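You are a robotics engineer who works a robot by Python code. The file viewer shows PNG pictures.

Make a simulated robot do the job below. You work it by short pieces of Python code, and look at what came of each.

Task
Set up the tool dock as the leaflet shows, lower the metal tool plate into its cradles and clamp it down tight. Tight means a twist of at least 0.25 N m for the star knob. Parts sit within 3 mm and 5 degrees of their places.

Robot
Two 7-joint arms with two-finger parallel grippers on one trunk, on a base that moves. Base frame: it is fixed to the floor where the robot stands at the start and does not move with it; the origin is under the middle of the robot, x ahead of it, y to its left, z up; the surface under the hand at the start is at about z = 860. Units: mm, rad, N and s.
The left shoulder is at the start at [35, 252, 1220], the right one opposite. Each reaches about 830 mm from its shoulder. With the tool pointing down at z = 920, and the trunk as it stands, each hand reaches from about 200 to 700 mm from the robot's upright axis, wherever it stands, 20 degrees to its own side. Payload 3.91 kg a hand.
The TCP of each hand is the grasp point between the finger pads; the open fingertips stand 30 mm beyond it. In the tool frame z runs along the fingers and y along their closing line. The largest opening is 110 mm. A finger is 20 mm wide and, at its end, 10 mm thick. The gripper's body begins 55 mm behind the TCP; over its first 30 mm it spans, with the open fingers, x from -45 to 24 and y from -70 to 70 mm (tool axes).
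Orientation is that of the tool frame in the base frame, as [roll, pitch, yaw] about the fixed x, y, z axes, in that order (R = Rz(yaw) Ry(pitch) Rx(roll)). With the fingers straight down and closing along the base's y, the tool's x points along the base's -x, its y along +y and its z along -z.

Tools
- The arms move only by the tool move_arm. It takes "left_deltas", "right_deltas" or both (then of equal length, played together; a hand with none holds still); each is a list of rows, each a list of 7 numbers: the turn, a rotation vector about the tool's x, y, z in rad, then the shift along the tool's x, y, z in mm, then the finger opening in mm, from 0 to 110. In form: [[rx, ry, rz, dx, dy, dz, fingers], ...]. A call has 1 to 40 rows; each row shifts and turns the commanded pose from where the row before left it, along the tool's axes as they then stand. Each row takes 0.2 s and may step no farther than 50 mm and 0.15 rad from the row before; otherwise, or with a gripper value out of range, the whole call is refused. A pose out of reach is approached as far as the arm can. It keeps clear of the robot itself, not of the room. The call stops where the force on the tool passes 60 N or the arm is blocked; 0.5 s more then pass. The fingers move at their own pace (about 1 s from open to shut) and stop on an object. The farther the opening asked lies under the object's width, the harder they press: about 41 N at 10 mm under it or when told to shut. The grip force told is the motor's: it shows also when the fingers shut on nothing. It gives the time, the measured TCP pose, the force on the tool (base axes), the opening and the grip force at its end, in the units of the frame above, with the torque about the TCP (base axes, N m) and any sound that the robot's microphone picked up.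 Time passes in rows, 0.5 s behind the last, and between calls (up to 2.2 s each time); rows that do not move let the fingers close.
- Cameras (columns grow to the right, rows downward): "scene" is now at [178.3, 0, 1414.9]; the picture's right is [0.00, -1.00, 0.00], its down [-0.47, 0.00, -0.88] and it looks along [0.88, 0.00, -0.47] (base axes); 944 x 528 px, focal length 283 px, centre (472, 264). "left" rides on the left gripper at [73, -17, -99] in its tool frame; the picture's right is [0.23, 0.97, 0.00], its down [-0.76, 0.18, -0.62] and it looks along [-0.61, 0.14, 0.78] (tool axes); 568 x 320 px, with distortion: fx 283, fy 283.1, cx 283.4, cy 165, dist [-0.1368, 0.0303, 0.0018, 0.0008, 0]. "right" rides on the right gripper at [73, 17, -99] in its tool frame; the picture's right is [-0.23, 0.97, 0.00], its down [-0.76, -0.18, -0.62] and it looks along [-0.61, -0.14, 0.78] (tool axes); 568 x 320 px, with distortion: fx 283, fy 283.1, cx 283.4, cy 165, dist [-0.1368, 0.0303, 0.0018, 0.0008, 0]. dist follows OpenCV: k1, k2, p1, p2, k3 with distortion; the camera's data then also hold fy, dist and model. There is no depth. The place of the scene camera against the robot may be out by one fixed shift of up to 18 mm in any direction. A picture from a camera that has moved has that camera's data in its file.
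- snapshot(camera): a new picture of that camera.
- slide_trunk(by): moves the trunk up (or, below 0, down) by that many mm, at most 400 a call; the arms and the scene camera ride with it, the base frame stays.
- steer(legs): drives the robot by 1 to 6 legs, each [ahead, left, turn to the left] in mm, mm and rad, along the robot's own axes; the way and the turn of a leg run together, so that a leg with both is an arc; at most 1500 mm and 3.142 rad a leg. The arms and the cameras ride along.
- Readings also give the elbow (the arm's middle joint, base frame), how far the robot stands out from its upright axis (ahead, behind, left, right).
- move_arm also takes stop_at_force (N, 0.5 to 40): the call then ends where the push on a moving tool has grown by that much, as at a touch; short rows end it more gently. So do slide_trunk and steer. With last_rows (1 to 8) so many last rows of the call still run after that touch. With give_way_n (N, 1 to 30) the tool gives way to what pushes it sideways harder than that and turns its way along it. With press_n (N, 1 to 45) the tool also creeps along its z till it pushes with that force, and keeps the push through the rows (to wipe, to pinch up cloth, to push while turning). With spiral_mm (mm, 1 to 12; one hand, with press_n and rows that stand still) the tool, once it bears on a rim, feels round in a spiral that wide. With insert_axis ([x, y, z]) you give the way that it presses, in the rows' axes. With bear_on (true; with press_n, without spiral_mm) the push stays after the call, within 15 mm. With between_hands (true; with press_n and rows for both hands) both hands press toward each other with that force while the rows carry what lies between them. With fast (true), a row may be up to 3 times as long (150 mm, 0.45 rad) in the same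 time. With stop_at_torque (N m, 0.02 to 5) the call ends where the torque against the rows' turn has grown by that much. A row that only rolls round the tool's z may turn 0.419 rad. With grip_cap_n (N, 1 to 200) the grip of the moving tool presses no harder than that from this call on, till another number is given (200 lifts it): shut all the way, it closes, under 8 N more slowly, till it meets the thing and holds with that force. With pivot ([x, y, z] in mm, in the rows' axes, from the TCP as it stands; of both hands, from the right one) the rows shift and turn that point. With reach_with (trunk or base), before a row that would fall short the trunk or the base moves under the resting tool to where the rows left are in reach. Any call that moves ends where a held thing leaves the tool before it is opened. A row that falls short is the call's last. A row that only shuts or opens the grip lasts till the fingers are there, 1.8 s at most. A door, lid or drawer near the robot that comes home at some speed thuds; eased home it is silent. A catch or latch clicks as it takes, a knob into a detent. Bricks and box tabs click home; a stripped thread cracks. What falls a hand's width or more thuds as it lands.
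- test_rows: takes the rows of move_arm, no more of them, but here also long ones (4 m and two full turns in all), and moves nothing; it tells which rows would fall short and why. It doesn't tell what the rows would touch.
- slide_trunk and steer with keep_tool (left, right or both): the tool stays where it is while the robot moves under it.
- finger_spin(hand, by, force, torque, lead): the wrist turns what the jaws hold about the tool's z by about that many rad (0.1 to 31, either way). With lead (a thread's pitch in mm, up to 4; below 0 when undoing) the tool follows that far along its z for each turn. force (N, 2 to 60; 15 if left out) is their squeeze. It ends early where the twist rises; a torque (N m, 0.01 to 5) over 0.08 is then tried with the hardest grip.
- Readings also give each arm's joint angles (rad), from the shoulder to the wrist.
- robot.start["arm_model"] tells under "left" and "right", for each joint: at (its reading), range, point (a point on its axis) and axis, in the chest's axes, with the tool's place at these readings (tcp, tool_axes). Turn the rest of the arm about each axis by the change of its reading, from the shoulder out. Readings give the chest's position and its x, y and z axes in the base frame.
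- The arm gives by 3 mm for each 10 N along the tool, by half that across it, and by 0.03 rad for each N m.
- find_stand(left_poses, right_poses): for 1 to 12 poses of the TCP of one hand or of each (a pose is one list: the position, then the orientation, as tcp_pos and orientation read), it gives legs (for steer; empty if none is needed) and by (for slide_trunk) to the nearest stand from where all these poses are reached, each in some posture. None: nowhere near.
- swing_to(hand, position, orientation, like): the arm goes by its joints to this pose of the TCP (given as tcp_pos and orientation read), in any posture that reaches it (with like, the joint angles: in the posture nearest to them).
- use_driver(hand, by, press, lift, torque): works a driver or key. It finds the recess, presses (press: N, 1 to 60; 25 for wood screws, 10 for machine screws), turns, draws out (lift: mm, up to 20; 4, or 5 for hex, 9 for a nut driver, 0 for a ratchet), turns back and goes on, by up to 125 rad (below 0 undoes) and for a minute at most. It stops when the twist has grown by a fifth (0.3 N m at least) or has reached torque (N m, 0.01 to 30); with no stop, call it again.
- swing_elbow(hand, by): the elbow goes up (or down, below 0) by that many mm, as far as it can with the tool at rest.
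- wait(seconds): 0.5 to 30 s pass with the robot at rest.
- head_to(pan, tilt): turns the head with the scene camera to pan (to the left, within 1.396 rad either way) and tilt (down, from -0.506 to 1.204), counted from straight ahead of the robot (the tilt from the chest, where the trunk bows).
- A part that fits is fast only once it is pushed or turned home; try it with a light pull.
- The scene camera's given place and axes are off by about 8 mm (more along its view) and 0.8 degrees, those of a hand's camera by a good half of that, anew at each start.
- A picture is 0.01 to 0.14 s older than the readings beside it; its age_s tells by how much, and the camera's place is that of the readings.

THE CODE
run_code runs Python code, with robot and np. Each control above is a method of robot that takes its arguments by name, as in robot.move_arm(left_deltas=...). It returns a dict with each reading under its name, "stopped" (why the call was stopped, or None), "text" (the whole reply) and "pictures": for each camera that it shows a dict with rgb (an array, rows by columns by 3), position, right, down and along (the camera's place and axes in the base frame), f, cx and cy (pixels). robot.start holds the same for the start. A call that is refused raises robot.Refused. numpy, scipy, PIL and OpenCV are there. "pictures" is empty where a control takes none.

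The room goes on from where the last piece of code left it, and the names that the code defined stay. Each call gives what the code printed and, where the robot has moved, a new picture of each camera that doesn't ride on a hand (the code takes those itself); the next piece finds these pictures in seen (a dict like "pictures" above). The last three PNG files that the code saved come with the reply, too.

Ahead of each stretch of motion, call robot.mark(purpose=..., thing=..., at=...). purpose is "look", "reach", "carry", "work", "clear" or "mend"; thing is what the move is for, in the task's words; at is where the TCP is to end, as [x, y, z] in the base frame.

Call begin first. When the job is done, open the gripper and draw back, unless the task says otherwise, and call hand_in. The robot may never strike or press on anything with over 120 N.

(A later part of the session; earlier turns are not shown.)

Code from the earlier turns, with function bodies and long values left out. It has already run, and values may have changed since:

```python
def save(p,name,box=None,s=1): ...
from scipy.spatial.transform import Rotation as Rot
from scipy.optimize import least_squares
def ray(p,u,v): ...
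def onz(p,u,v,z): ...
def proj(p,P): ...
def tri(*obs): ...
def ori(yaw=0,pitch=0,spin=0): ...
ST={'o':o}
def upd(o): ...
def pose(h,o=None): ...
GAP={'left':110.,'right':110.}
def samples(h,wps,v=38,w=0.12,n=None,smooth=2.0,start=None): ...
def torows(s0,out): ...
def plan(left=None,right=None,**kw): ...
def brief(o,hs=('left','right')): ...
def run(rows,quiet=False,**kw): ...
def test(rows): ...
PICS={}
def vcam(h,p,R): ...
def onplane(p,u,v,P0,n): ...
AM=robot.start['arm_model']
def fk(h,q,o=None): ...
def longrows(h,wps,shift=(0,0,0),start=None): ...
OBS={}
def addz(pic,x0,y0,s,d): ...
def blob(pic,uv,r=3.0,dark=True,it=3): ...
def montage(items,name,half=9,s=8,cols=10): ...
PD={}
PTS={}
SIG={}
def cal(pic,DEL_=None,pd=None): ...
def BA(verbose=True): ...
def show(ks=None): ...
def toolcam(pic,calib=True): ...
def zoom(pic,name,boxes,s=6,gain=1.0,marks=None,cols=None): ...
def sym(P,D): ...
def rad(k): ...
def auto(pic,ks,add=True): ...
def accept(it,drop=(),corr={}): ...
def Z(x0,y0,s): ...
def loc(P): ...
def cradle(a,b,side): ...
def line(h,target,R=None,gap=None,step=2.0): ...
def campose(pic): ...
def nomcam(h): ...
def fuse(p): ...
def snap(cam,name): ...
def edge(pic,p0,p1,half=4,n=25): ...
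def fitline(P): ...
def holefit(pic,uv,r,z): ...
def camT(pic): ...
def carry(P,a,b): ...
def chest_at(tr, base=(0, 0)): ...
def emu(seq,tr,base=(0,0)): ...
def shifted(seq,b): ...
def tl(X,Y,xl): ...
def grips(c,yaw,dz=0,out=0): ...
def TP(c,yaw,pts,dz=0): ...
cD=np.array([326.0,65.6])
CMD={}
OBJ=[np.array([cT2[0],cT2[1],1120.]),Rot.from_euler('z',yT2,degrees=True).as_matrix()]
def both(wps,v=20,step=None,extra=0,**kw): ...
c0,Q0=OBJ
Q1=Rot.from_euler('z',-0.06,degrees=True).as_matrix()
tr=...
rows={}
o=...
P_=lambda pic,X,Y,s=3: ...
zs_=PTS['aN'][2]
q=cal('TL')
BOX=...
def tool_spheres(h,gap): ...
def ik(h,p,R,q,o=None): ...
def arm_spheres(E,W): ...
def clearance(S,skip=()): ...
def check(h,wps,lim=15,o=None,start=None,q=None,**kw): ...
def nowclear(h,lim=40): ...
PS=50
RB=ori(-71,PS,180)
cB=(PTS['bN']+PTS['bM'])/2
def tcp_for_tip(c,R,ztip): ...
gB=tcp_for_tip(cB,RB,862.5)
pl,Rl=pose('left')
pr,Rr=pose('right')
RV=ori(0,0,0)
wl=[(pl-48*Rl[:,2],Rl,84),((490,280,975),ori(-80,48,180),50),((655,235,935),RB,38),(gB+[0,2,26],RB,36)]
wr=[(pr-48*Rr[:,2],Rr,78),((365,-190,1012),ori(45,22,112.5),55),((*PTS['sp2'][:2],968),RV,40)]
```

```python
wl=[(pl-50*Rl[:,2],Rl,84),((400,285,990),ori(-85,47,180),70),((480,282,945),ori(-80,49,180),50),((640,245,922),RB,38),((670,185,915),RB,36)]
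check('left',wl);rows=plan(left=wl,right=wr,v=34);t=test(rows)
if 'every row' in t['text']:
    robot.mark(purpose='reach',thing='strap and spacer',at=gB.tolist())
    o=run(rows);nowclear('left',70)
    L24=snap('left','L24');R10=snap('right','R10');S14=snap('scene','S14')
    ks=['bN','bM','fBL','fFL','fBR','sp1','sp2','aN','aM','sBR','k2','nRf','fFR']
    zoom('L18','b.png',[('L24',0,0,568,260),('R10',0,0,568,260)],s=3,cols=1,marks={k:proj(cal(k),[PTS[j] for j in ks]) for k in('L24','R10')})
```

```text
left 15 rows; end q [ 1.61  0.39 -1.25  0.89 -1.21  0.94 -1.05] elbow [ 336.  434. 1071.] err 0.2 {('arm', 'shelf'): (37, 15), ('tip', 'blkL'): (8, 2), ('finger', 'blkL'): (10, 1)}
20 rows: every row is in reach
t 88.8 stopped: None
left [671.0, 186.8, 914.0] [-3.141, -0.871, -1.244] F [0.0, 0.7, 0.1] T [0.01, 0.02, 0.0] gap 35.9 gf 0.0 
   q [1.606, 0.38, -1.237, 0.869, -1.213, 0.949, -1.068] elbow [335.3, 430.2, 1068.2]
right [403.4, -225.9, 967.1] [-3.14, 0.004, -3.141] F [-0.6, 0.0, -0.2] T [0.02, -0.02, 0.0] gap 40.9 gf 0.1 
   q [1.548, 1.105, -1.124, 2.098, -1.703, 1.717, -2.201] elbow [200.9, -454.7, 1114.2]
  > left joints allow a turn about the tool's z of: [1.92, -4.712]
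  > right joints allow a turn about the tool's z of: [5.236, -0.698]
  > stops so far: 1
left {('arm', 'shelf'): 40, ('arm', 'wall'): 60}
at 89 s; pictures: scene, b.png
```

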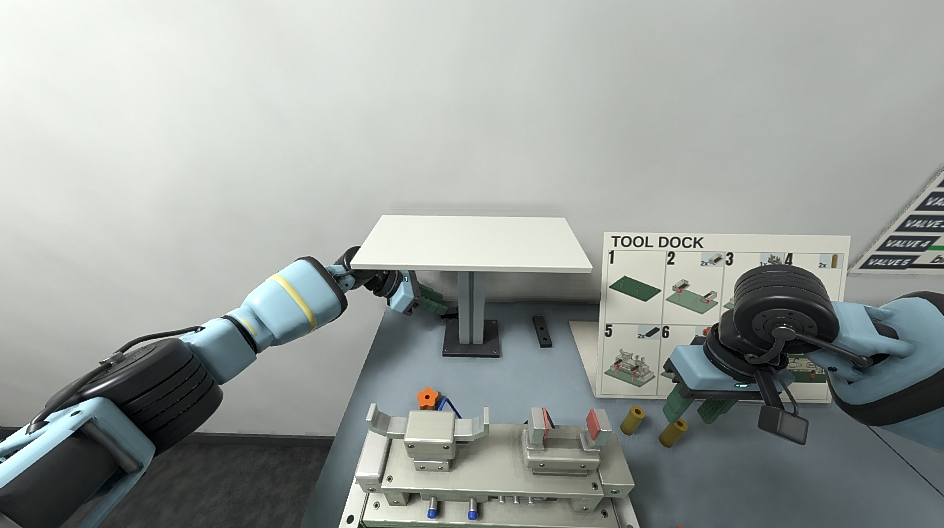

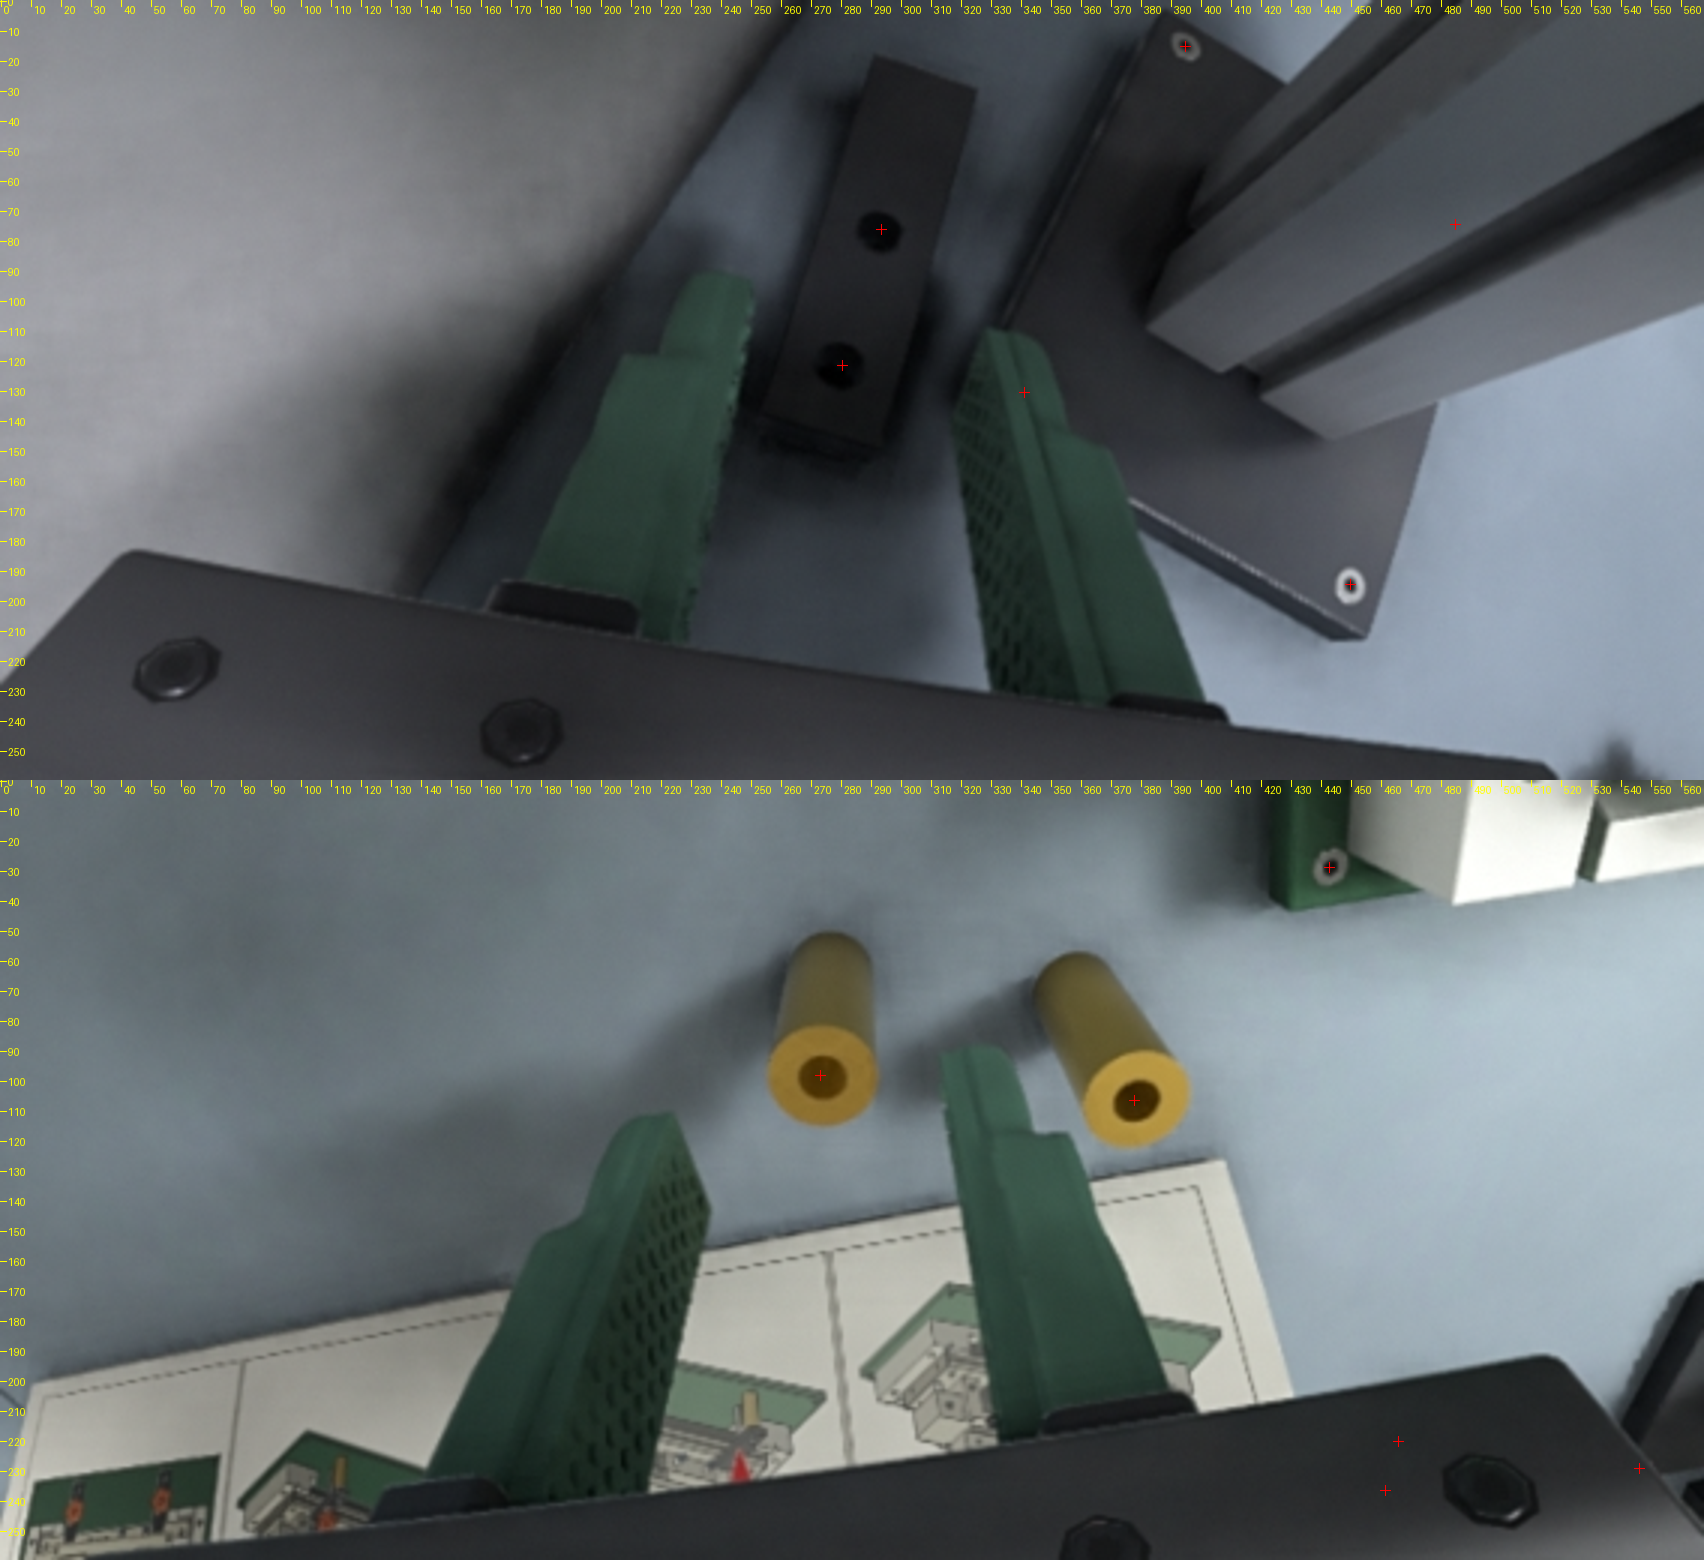

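```python
it=auto('L24',['bN','bM','fBR','fFL'])+auto('R10',['sp1','sp2','sBR'])
BA(False);show(['bN','bM','sp1','sp2']);print(PD['L24'],PD['R10'])
print('wall',[onz(*P_('L24',X,Y),860).round(1) for X,Y in[(800,10),(660,210),(430,570)]])
for k in('sp1','sp2'): print(holefit('R10',OBS[('R10',k)],7.6,PTS[k][2]))
print(holefit('L24',OBS[('L24','bN')],7.4,873),holefit('L24',OBS[('L24','bM')],7,873))
def true_tcp(pic):
    pc,Rc=camT(pic);pt,Rt=camT('TL' if PICS[pic]['cam']=='left' else 'TR');R=Rc@Rt.T;return pc-R@pt,R
print(true_tcp('L24')[0],pose('left')[0],true_tcp('R10')[0],pose('right')[0])
cB=(PTS['bN']+PTS['bM'])/2;gB=tcp_for_tip(cB,RB,861.5)+[0.8,0,0]
gS=np.array([*PTS['sp2'][:2],922.])
o=run(plan(left=[(gB+[-0.5,2,14],RB,34),(gB,RB,34)],right=[(gS,RV,36)],v=8,smooth=1.0),stop_at_force=4)
L25=snap('left','L25');R11=snap('right','R11')
zoom('L18','b.png',[('L25',130,0,430,240),('R11',130,0,430,240)],s=3,gain=1.4)
```

```text
bN [680.6 159.8 872.9] [0.4 0.3 0.6]
bM [687.  130.3 873. ] [0.4 0.4 0.6]
sp1 [ 419.9 -170.4  917.1] [0.4 0.3 0.6]
sp2 [ 403.  -226.1  917. ] [0.4 0.4 0.6]
[-0.17 -0.27 -0.14  0.   -0.   -0.  ] [-0.06 -0.15 -0.08  0.   -0.   -0.  ]
wall [array([730.6,  80.7, 860. ]), array([730.6, 143.2, 860. ]), array([730.5, 229.5, 860. ])]
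(array([ 419.96, -170.39,  917.05]), np.float64(4.280984257351799))
(array([ 403.22, -226.12,  916.99]), np.float64(4.3156443343630375))
(array([680.86, 159.61, 873.  ]), np.float64(4.598963950139177)) (array([687.08, 130.39, 873.  ]), np.float64(4.4544349332825055))
[671.16 186.16 913.46] [671.  186.8 914. ] [ 403.16 -226.15  967.15] [ 403.4 -225.9  967.1]
t 91.1 stopped: None
left [678.5, 159.0, 889.5] [-3.141, -0.874, -1.232] F [1.1, 0.3, 2.7] T [-0.04, 0.04, 0.01] gap 33.6 gf 0.0 
   q [1.588, 0.265, -1.23, 0.717, -1.211, 0.927, -1.133] elbow [342.1, 395.4, 1060.6]
right [402.5, -226.4, 923.4] [-3.138, 0.004, -3.141] F [0.2, -0.1, 0.8] T [-0.01, 0.01, -0.01] gap 36.4 gf 0.1 
   q [1.463, 1.1, -1.168, 2.077, -1.794, 1.63, -2.218] elbow [193.0, -454.0, 1101.5]
  > left joints allow a turn about the tool's z of: [1.745, -4.363]
  > right joints allow a turn about the tool's z of: [5.236, -0.698]
  > stops so far: 1
at 91 s; pictures: scene, b.png
```

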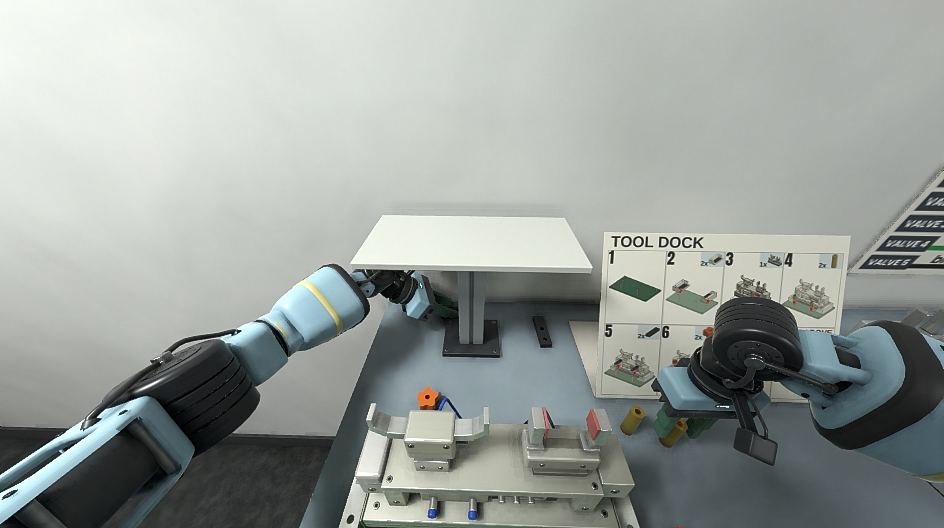

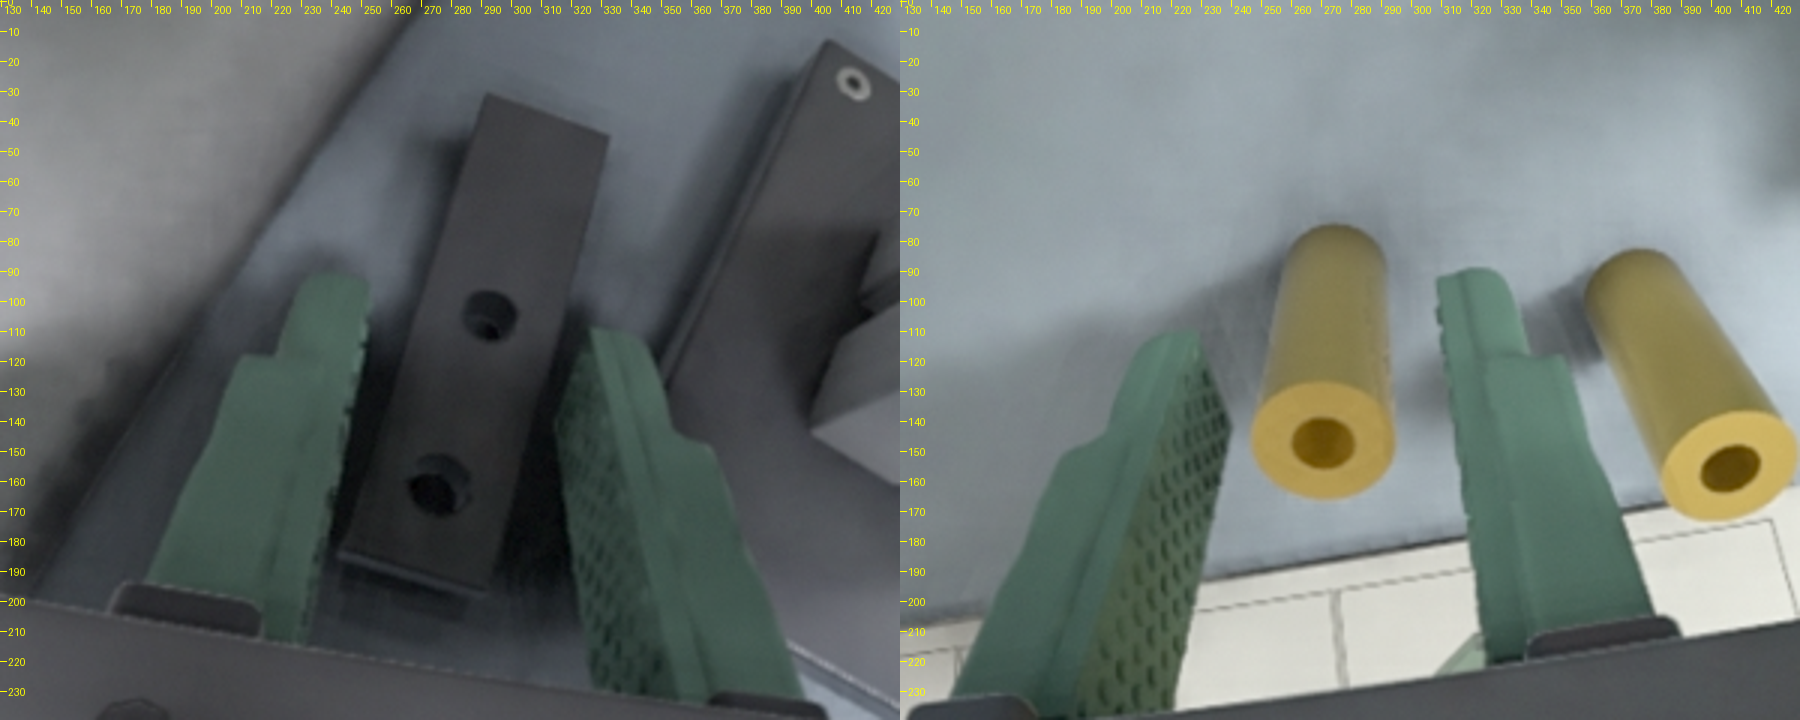

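```python
o=run({'left_deltas':[[0,0,0,0,0,0,0]],'right_deltas':[[0,0,0,0,0,0,0]]})
L26=snap('left','L26');R12=snap('right','R12')
zoom('L18','b.png',[('L26',200,0,430,240),('R12',200,0,430,240)],s=4,gain=1.4)
```

```text
t 91.9 stopped: None
left [679.8, 159.8, 888.4] [3.14, -0.874, -1.231] F [0.0, -0.2, 0.3] T [0.01, 0.05, 0.01] gap 23.1 gf 41.0 
   q [1.587, 0.265, -1.229, 0.716, -1.21, 0.927, -1.136] elbow [342.9, 395.7, 1062.9]
right [403.2, -226.7, 921.4] [-3.141, -0.003, -3.139] F [-0.9, 0.1, 0.0] T [0.01, 0.02, -0.03] gap 17.9 gf 40.9 
   q [1.464, 1.094, -1.168, 2.068, -1.791, 1.634, -2.22] elbow [195.5, -453.4, 1099.6]
  > left joints allow a turn about the tool's z of: [1.745, -4.363]
  > right joints allow a turn about the tool's z of: [5.236, -0.698]
  > stops so far: 1
at 92 s; pictures: scene, b.png
```

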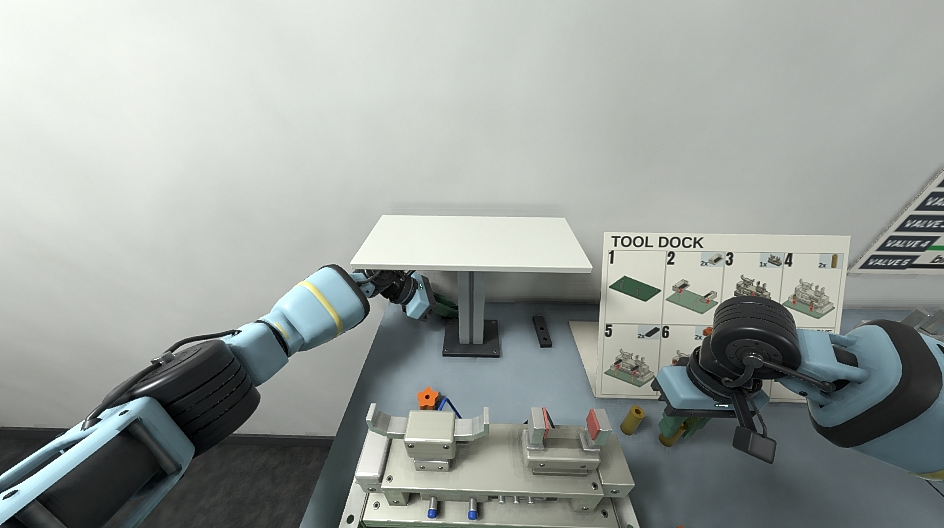

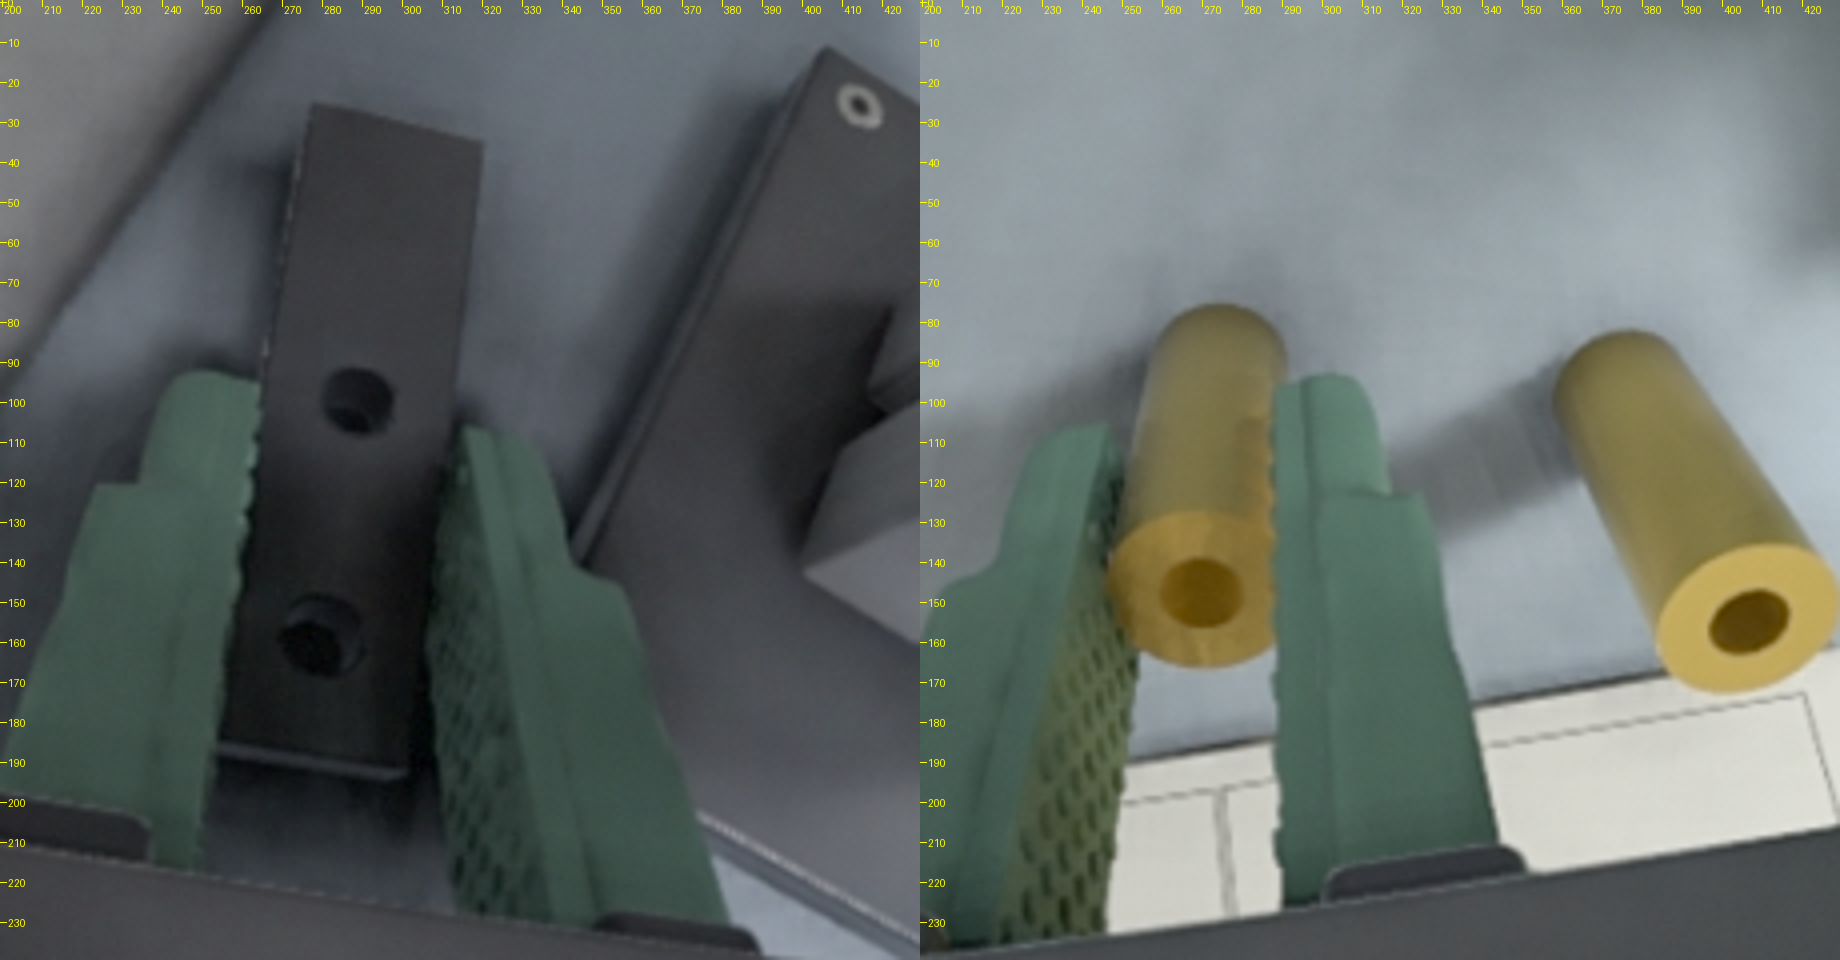

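```python
RP=ori(0,PS,180);RA=ori(3,PS,180)
gA=tcp_for_tip((PTS['aN']+PTS['aM'])/2,RA,861.5);print(gA)
plL=tcp_for_tip((229,153.1),RP,930.5);plR=tcp_for_tip((229,-22.5),RP,930.5);print(plL)
seqR=[((260,-226,1020),RV),((214,153,1020),RV),((214,153,934),RV),((214,153,1010),RV),((230,-150,1020),RV),((420,-170,980),RV),((420,-170,922),RV),((330,-190,1020),RV),((214,-22,1020),RV),((214,-22,934),RV),((214,-22,1010),RV),
 ((330,-200,1020),ori(0,25,90)),((450,-130,980),ori(10,50,180)),((540,-68,915),RA),(gA,RA),((540,-68,915),RA),((450,-150,1000),ori(10,50,180)),((250,-190,1010),RP),(plR+[0,0,40],RP),(plR,RP),(plR+[0,0,45],RP),((273,-175,980),ori(0,25,90)),((273,-173,903),RV),((273,-173,1020),RV),((244,-22,990),RV)]
seqL=[((400,300,990),ori(-50,50,180)),((230,280,1000),ori(-10,50,180)),(plL+[0,0,40],RP),(plL,RP),(plL+[0,0,45],RP),((280,300,1020),ori(0,25,270)),((452,260,980),ori(-30,0,0)),((452,168,950),ori(-60,0,0)),((452,168,903),ori(-60,0,0)),((440,290,1020),ori(-30,0,0)),((244,280,1020),RV),((244,153,990),RV)]
def test_chunks(h,seq,tr,b):
    pre=[((600,260,930),RB)] if h=='left' else [((403,-226,1000),RV)]
    rows=longrows(h,pre+emu(seq,tr,b))
    try: return robot.test_rows(**{h+'_deltas':rows})['text'][:150]
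    except Exception as e: return str(e)
print(ST['o']['robot x, y, heading'],ST['o']['chest position'],chest_at(-40))
for tr in(-40,-110):
  for bx in(-130,-165,-200):
    b=(bx+14.6,0)
    print(tr,bx,'\n  L',test_chunks('left',seqL,tr,b),'\n  R1',test_chunks('right',seqR[:11],tr,b),'\n  R2',test_chunks('right',seqR[10:],tr,b))
```

```text
[598.45 -66.02 888.44]
[212.45 153.1  957.44]
[-14.7, 78.3, 0.0] [16.4, 82.4, 1181.0] (array([  14.42,   78.3 , 1186.3 ]), array([[ 0.93,  0.  ,  0.36],
       [ 0.  ,  1.  ,  0.  ],
       [-0.36,  0.  ,  0.93]]))
-40 -130 
  L left hand would fall short: row 3, 4, 5, 6, 7, 9, 10, 11 (row 3: joint 4 at its end (1 is at the shoulder); short by 67.0 mm and 0.262 rad; another po 
  R1 every row is in reach 
  R2 right hand would fall short: row 9, 10, 11, 12, 13 (row 9: joint 4 at its end (1 is at the shoulder); short by 66.0 mm and 0.052 rad; another posture 
-40 -165 
  L left hand would fall short: row 3, 4, 5, 6, 7, 9, 10, 11 (row 3: joint 4 at its end (1 is at the shoulder); short by 40.0 mm and 0.157 rad; another po 
  R1 every row is in reach 
  R2 right hand would fall short: row 9, 10, 11, 12, 13 (row 9: joint 4 at its end (1 is at the shoulder); short by 32.0 mm and 0.035 rad; another posture 
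-40 -200 
  L left hand would fall short: row 3, 4, 8, 9, 10, 11 (row 3: joint 4 at its end (1 is at the shoulder); short by 10.0 mm and 0.035 rad; another posture  
  R1 every row is in reach 
  R2 right hand would fall short: row 10 (row 10: joint 4 at its end (1 is at the shoulder); short by 150.0 mm and 0.0 rad; another posture of the arm reac
-110 -130 
  L left hand would fall short: row 3, 4, 5, 6, 7, 9, 10, 11 (row 3: joint 4 at its end (1 is at the shoulder); short by 92.0 mm and 0.367 rad; another po 
  R1 every row is in reach 
  R2 right hand would fall short: row 9, 10, 11, 12, 13 (row 9: joint 4 at its end (1 is at the shoulder); short by 94.0 mm and 0.087 rad; another posture 
-110 -165 
  L left hand would fall short: row 3, 4, 5, 6, 7, 9, 10, 11 (row 3: joint 4 at its end (1 is at the shoulder); short by 65.0 mm and 0.262 rad; another po 
  R1 every row is in reach 
  R2 right hand would fall short: row 9, 10, 11, 12, 13 (row 9: joint 4 at its end (1 is at the shoulder); short by 58.0 mm and 0.052 rad; another posture 
-110 -200 
  L left hand would fall short: row 3, 4, 5, 6, 7, 9, 10, 11 (row 3: joint 4 at its end (1 is at the shoulder); short by 37.0 mm and 0.157 rad; another po 
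  R1 every row is in reach 
  R2 right hand would fall short: row 9, 10, 11, 12, 13 (row 9: joint 4 at its end (1 is at the shoulder); short by 23.0 mm and 0.017 rad; another posture
at 92 s; pictures: scene
```

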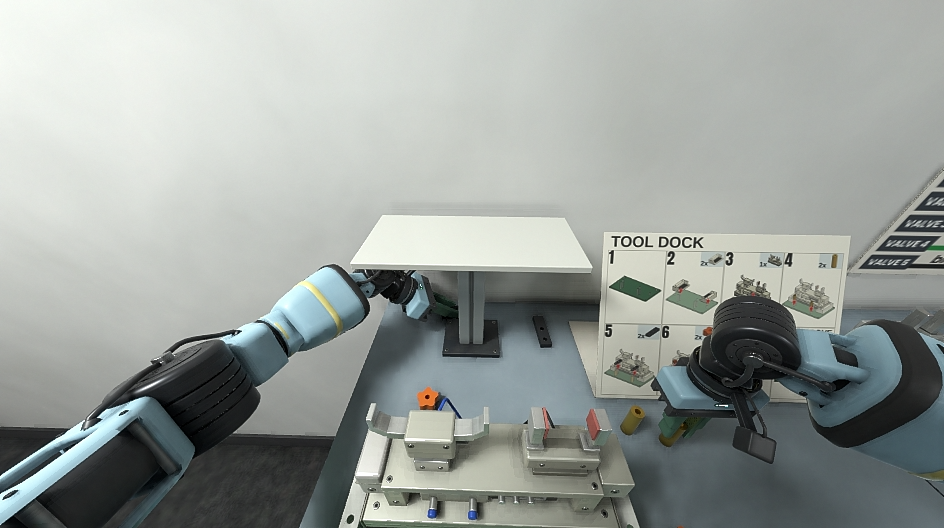

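```python
OBS[('L26','fBR')]=blob('L26',(414.5,25.7),3.2);it=auto('R12',['sp1'])
pl,Rl=pose('left');pr,Rr=pose('right')
wl=[(pl+[-3,3,20],Rl),((645,250,925),Rl)];wr=[(pr+[0,0,45],RV),((395,-220,1015),RV)]
check('left',wl);check('right',wr);rows=plan(left=wl,right=wr,v=22);t=test(rows)
robot.mark(purpose='carry',thing='spacer',at=[214,153,934])
o=run(rows)
o=upd(robot.steer(legs=[[-150,0,0]]));brief(o);print(o['robot x, y, heading'])
L27=snap('left','L27');R13=snap('right','R13');S15=snap('scene','S15')
zoom('L18','b.png',[('L27',200,0,430,240),('R13',200,0,430,240)],s=4,gain=1.4)
```

```text
left 6 rows; end q [ 1.57  0.59 -1.22  1.09 -1.2   0.96 -1.03] elbow [ 308.  496. 1070.] err 0.1 {('tip', 'foot'): (9, 1), ('finger', 'foot'): (11, 1), ('tip', 'table'): (10, 1)}
right 5 rows; end q [ 1.63  1.09 -1.06  2.12 -1.6   1.82 -2.15] elbow [ 207. -453. 1129.] err 0.1 {}
8 rows: every row is in reach
t 93.9 stopped: None
left [644.7, 249.7, 924.4] [3.14, -0.873, -1.231] F [0.0, 0.9, -1.9] T [0.06, -0.01, 0.01] gap 23.1 gf 41.6 
   q [1.567, 0.586, -1.211, 1.087, -1.203, 0.965, -1.033] elbow [310.3, 494.2, 1069.6]
right [394.3, -219.1, 1013.8] [-3.141, -0.002, -3.139] F [0.6, -0.5, -1.9] T [0.02, 0.02, -0.02] gap 17.9 gf 40.4 
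   q [1.642, 1.093, -1.089, 2.124, -1.597, 1.812, -2.149] elbow [207.5, -453.6, 1133.2]
  > left joints allow a turn about the tool's z of: [1.92, -4.712]
  > right joints allow a turn about the tool's z of: [5.061, -0.873]
  > stops so far: 1
t 95.1 stopped: None
left [485.7, 252.2, 927.8] [-3.13, -0.881, -1.237] F [-1.0, 0.4, -2.4] T [0.09, -0.02, 0.01] gap 23.1 gf 41.2 
   q [1.562, 0.588, -1.208, 1.089, -1.201, 0.96, -1.04] elbow [150.5, 495.4, 1071.0]
right [236.6, -219.1, 1016.4] [-3.141, 0.003, -3.138] F [-1.0, -0.9, -1.5] T [0.0, -0.05, 0.0] gap 17.9 gf 40.9 
   q [1.642, 1.093, -1.089, 2.124, -1.599, 1.812, -2.149] elbow [53.8, -454.9, 1130.7]
  > stops so far: 1
[-174.0, 80.3, 0.005]
at 95 s; pictures: scene, b.png
```

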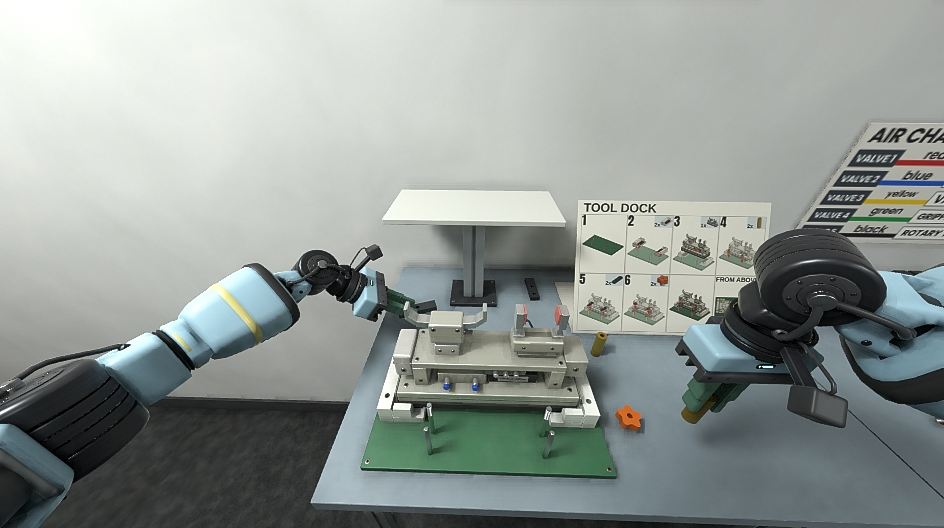

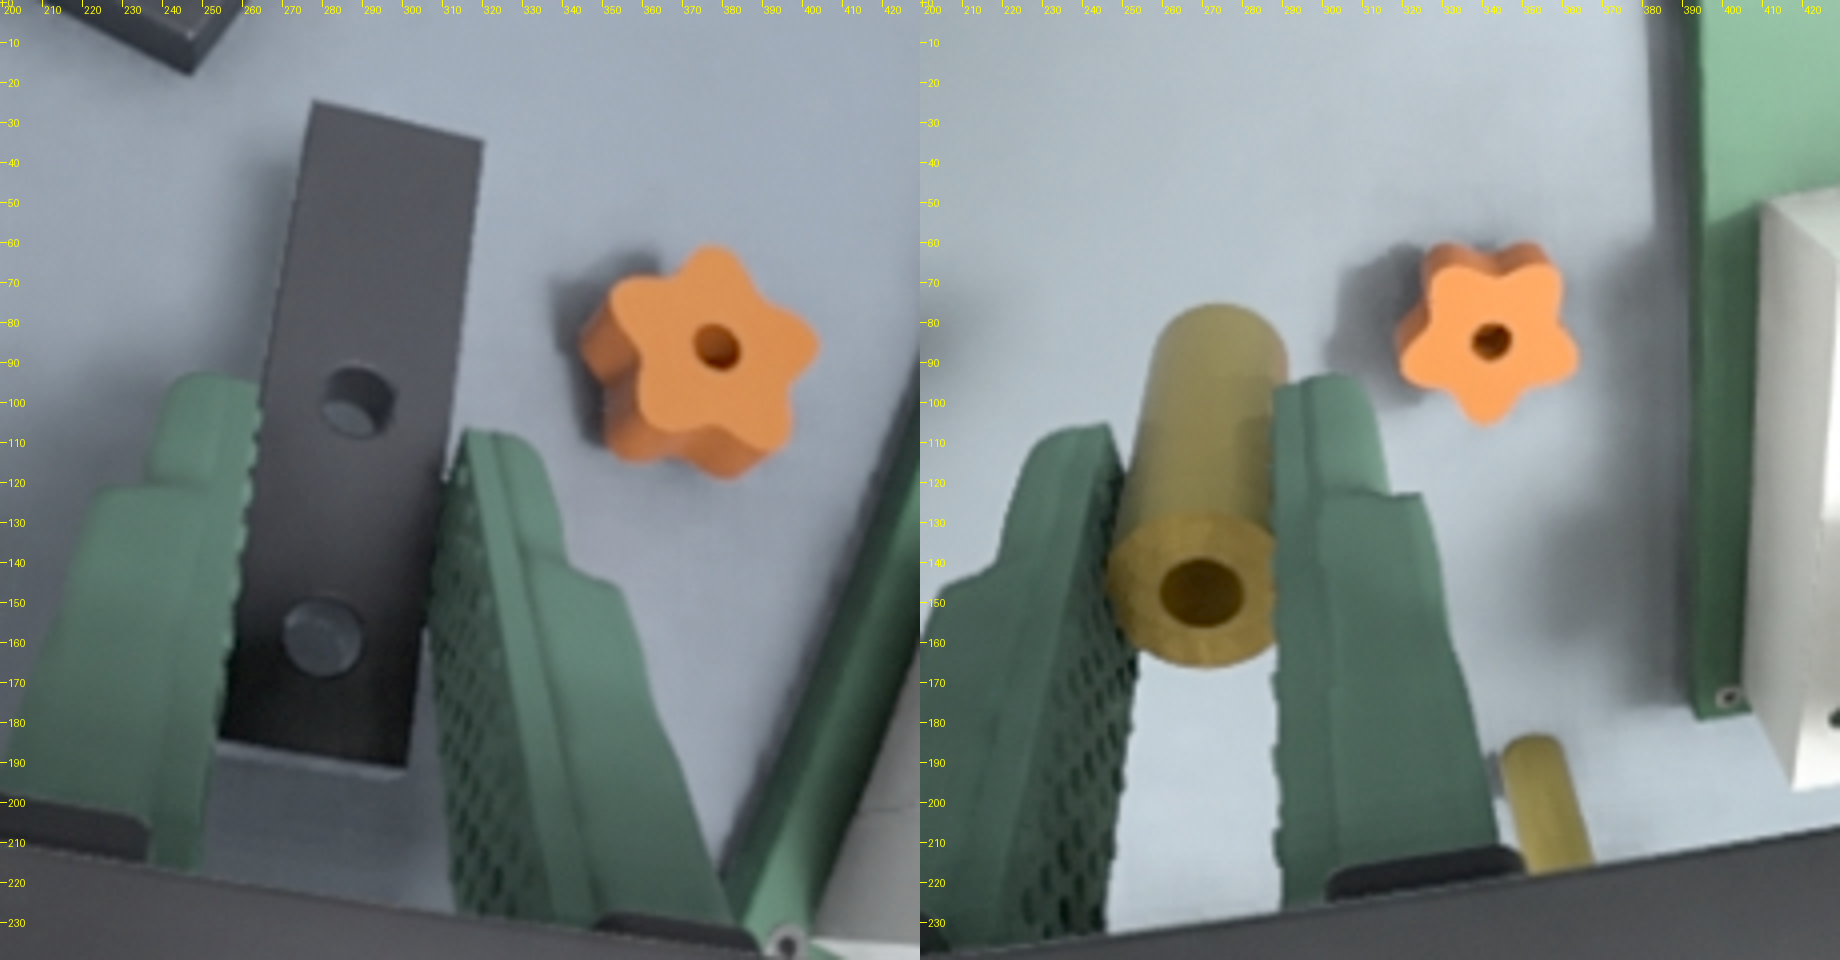

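```python
wr=[((215,-140,1020),RV),((214,131,1016),RV)]
check('right',wr+[((214,153,1016),RV),((214,153,934),RV)]);rows=plan(right=wr,v=36);t=test(rows)
o=run(rows);R14=snap('right','R14')
ks=['poL','stL','poR','stR','sFL','nLn']
zoom('R14','b.png',[(0,0,568,260)],s=3,marks=proj(cal('R14'),[PTS[j] for j in ks]))
zoom('R14','a.png',[(240,20,380,170)],s=7,marks=proj(cal('R14'),[PTS[j] for j in ks]))
```

```text
right 15 rows; end q [ 1.67  0.04 -1.43  1.69 -1.85  1.73 -1.53] elbow [ 197. -153. 1083.] err 0.1 {('tip', 'poL'): (6, 13), ('finger', 'poL'): (4, 15)}
12 rows: every row is in reach
t 97.8 stopped: None
right [217.8, 131.3, 1013.7] [-3.141, -0.002, -3.138] F [1.1, 0.5, -0.9] T [0.02, 0.0, -0.04] gap 17.9 gf 40.7 
   q [1.899, 0.101, -1.421, 1.761, -1.607, 1.726, -1.489] elbow [215.0, -172.6, 1157.5]
  > right joints allow a turn about the tool's z of: [4.538, -1.396]
  > stops so far: 1
at 98 s; pictures: scene, b.png, a.png
```

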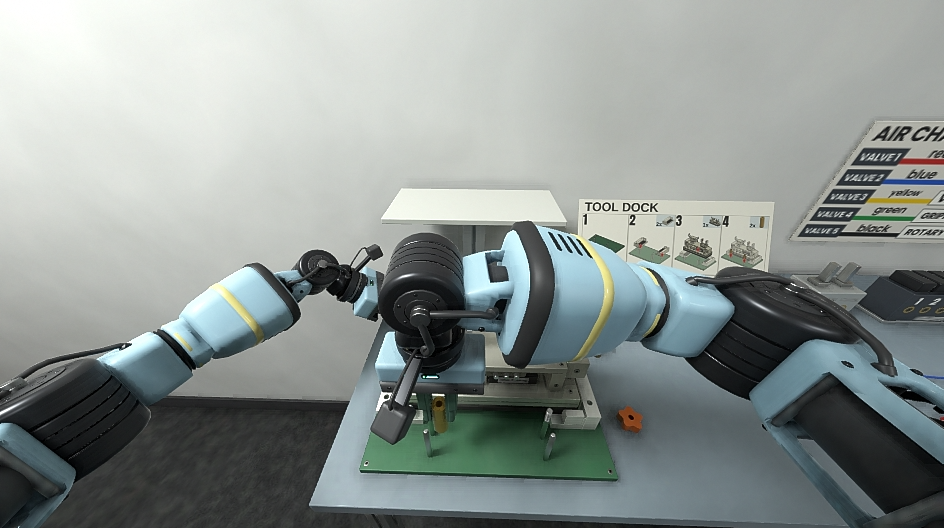

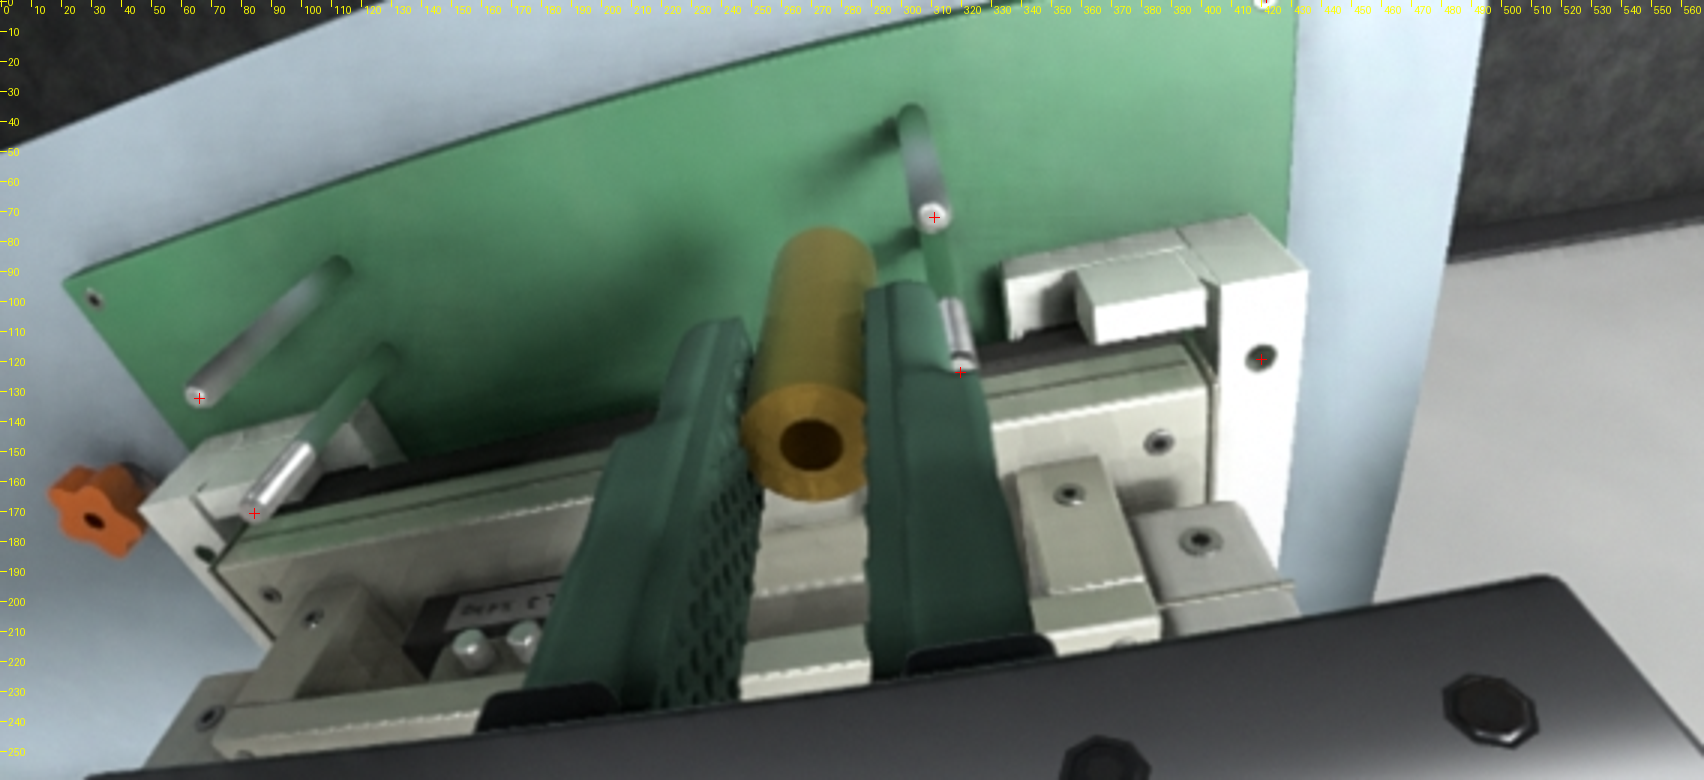

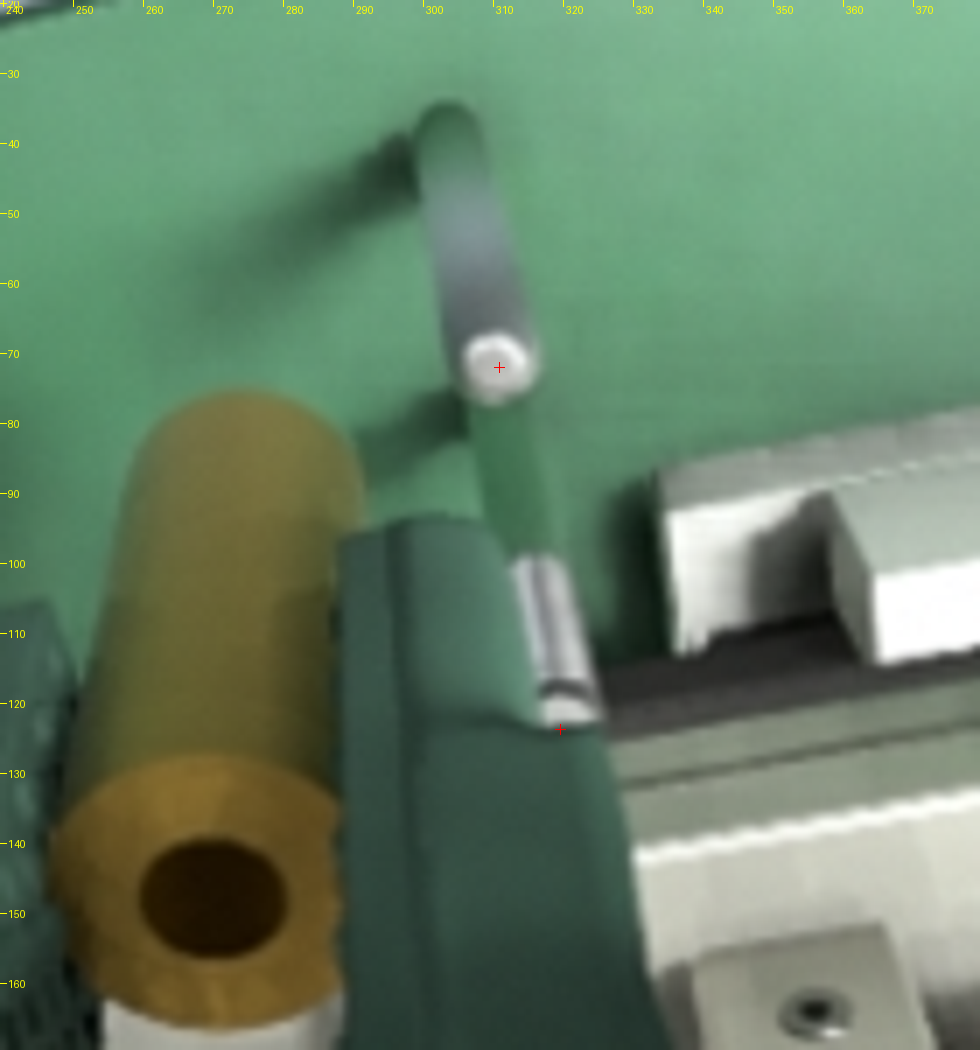

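```python
OBS[('R14','poL')]=np.array([240+497/7-.5,20+367/7-.5]);SIG[('R14','poL')]=0.35
OBS[('R14','poR')]=np.array([198/3-.5,397/3-.5]);OBS[('R14','sFR')]=blob('R14',(30.8,99.5),2.5);OBS[('R14','nLn')]=np.array([1261/3-.5,357/3-.5])
it=auto('R14',['k2'])+auto('R13',['k2','sBR'])+auto('L27',['k1'])
BA(False);show(['poL','poR','stL','stR','k1','k2']);print(PD['R14'],PD['R12'])
def arcfit(pic,uv,r,angs,z,R):
    W=[]
    for a in np.radians(angs):
        d=np.array([np.cos(a),np.sin(a)]);t=np.array([-d[1],d[0]]);c=np.array(uv)+d*r
        W.append(onz(cal(pic),*edgec(pic,c,d),z)[:2])
    W=np.array(W);s=least_squares(lambda x:np.linalg.norm(W-x,axis=1)-R,onz(cal(pic),*uv,z)[:2],loss='soft_l1',f_scale=.15);return np.array([*s.x,z]),np.std(s.fun)
def edgec(pic,c,d,half=4):
    from scipy.ndimage import map_coordinates
    a=np.asarray(PICS[pic]['rgb'],float);s=np.arange(-half,half+.01,.25);t=np.array([-d[1],d[0]])
    pr=np.array([np.mean([map_coordinates(a[:,:,k],[c[1]+t[1]*j+s*d[1],c[0]+t[0]*j+s*d[0]],order=1) for j in(-1,0,1)],0) for k in range(3)])
    g=np.linalg.norm(np.gradient(pr,axis=1),axis=0);w=np.clip(g-0.5*g.max(),0,None);return c+d*(w@s)/w.sum()
def spacer_in_hand(pg,ph):
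    top,r=holefit(pg,blob(pg,(269.8,147.5),13),9.5,917.0)
    c0=proj(cal(pg),[[top[0],top[1],860.3]])[0]
    bot,e=arcfit(pg,c0,15.5,np.arange(200,345,8),860.3,9.8)
    print('standing: top',top,r,'bottom',bot,e)
    T=carry([top,[top[0],top[1],860.3]],pg,ph)
    top2,_=holefit(ph,blob(ph,(269.8,147.5),13),9.5,T[0][2]);bot2,e=arcfit(ph,c0,15.5,np.arange(200,345,8),T[1][2],9.8)
    print('held: carried',T,'seen',top2,bot2,e,'bottom less bias',bot2-(bot-[top[0],top[1],860.3]))
    return top2,bot2-(bot-[top[0],top[1],860.3])*0.5
topS,botS=spacer_in_hand('R12','R14')
post=onz(cal('R14'),*OBS[('R14','poL')],PTS['poL'][2]);print(post,post-botS,true_tcp('R14')[0])
```

```text
poL [214.1 153.2 946.4] [0.3 0.3 0.6]
poR [214.3 -22.5 946.4] [0.4 0.4 0.6]
stL [244.2 152.9 954.4] [0.4 0.4 0.7]
stR [243.9 -22.4 954.4] [0.4 0.4 0.6]
k1 [452.5 168.4 887. ] [0.3 0.2 0.5]
k2 [ 272.9 -172.6  887.1] [0.3 0.3 0.5]
[ 0.18  0.03  0.08  0.   -0.   -0.  ] [ 0.07  0.15  0.11  0.   -0.    0.  ]
standing: top [ 403.88 -226.79  917.  ] 4.357765879958523 bottom [ 404.14 -226.84  860.3 ] 0.10526686127446705
held: carried [[ 218.7   130.89 1009.04]
 [ 218.7   130.95  952.34]] seen [ 218.75  130.9  1009.04] [218.99 130.95 952.34] 0.13079441252472052 bottom less bias [218.72 130.99 952.34]
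[214.14 153.13 946.43] [-4.71 22.16 -5.91] [ 218.53  131.02 1013.85]
at 98 s; pictures: none, as the robot has not moved
```

```python
def descend(h,dzs,F,lat=(0,0),**kw):
    p,R=pose(h);return run({h+'_deltas':torows((p,R),[(p+[lat[0],lat[1],-d],R,GAP[h]) for d in dzs])},stop_at_force=F,**kw)
p,R=pose('right');d=post-botS
o=run(plan(right=[(p+[d[0],d[1],-2],R)],v=12))
R15=snap('right','R15')
dz=list(np.arange(2,13,2))+list(np.arange(16,73,4.6))+[74,76,78,80,82]
o=descend('right',dz,6)
R16=snap('right','R16');zoom('R16','b.png',[('R15',150,0,420,240),('R16',150,0,420,240)],s=3)
```

```text
t 99.0 stopped: None
right [214.5, 153.3, 1012.1] [-3.141, -0.002, -3.138] F [-0.5, -0.2, -1.3] T [0.02, -0.02, 0.01] gap 17.9 gf 41.3 
   q [1.899, 0.037, -1.428, 1.709, -1.616, 1.721, -1.478] elbow [213.3, -151.5, 1154.4]
  > right joints allow a turn about the tool's z of: [4.538, -1.396]
  > stops so far: 1
t 104.6 stopped: stopped in row 24 (right hand): the force on the tool changed by as much as was asked; the commanded pose now lies on the row's line, as far along as the tool got
right [214.0, 154.1, 933.0] [-3.141, -0.002, -3.138] F [0.2, -1.5, 0.8] T [0.01, 0.02, -0.03] gap 17.9 gf 41.4 
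   q [1.785, 0.047, -1.545, 1.698, -1.745, 1.611, -1.496] elbow [210.9, -153.7, 1115.4]
  > right joints allow a turn about the tool's z of: [4.538, -1.396]
  > stops so far: 1
  > stopped in row 24 (right hand): the force on the tool changed by as much as was asked; the commanded pose now lies on the row's line, as far along as the tool got
at 105 s; pictures: scene, b.png
```

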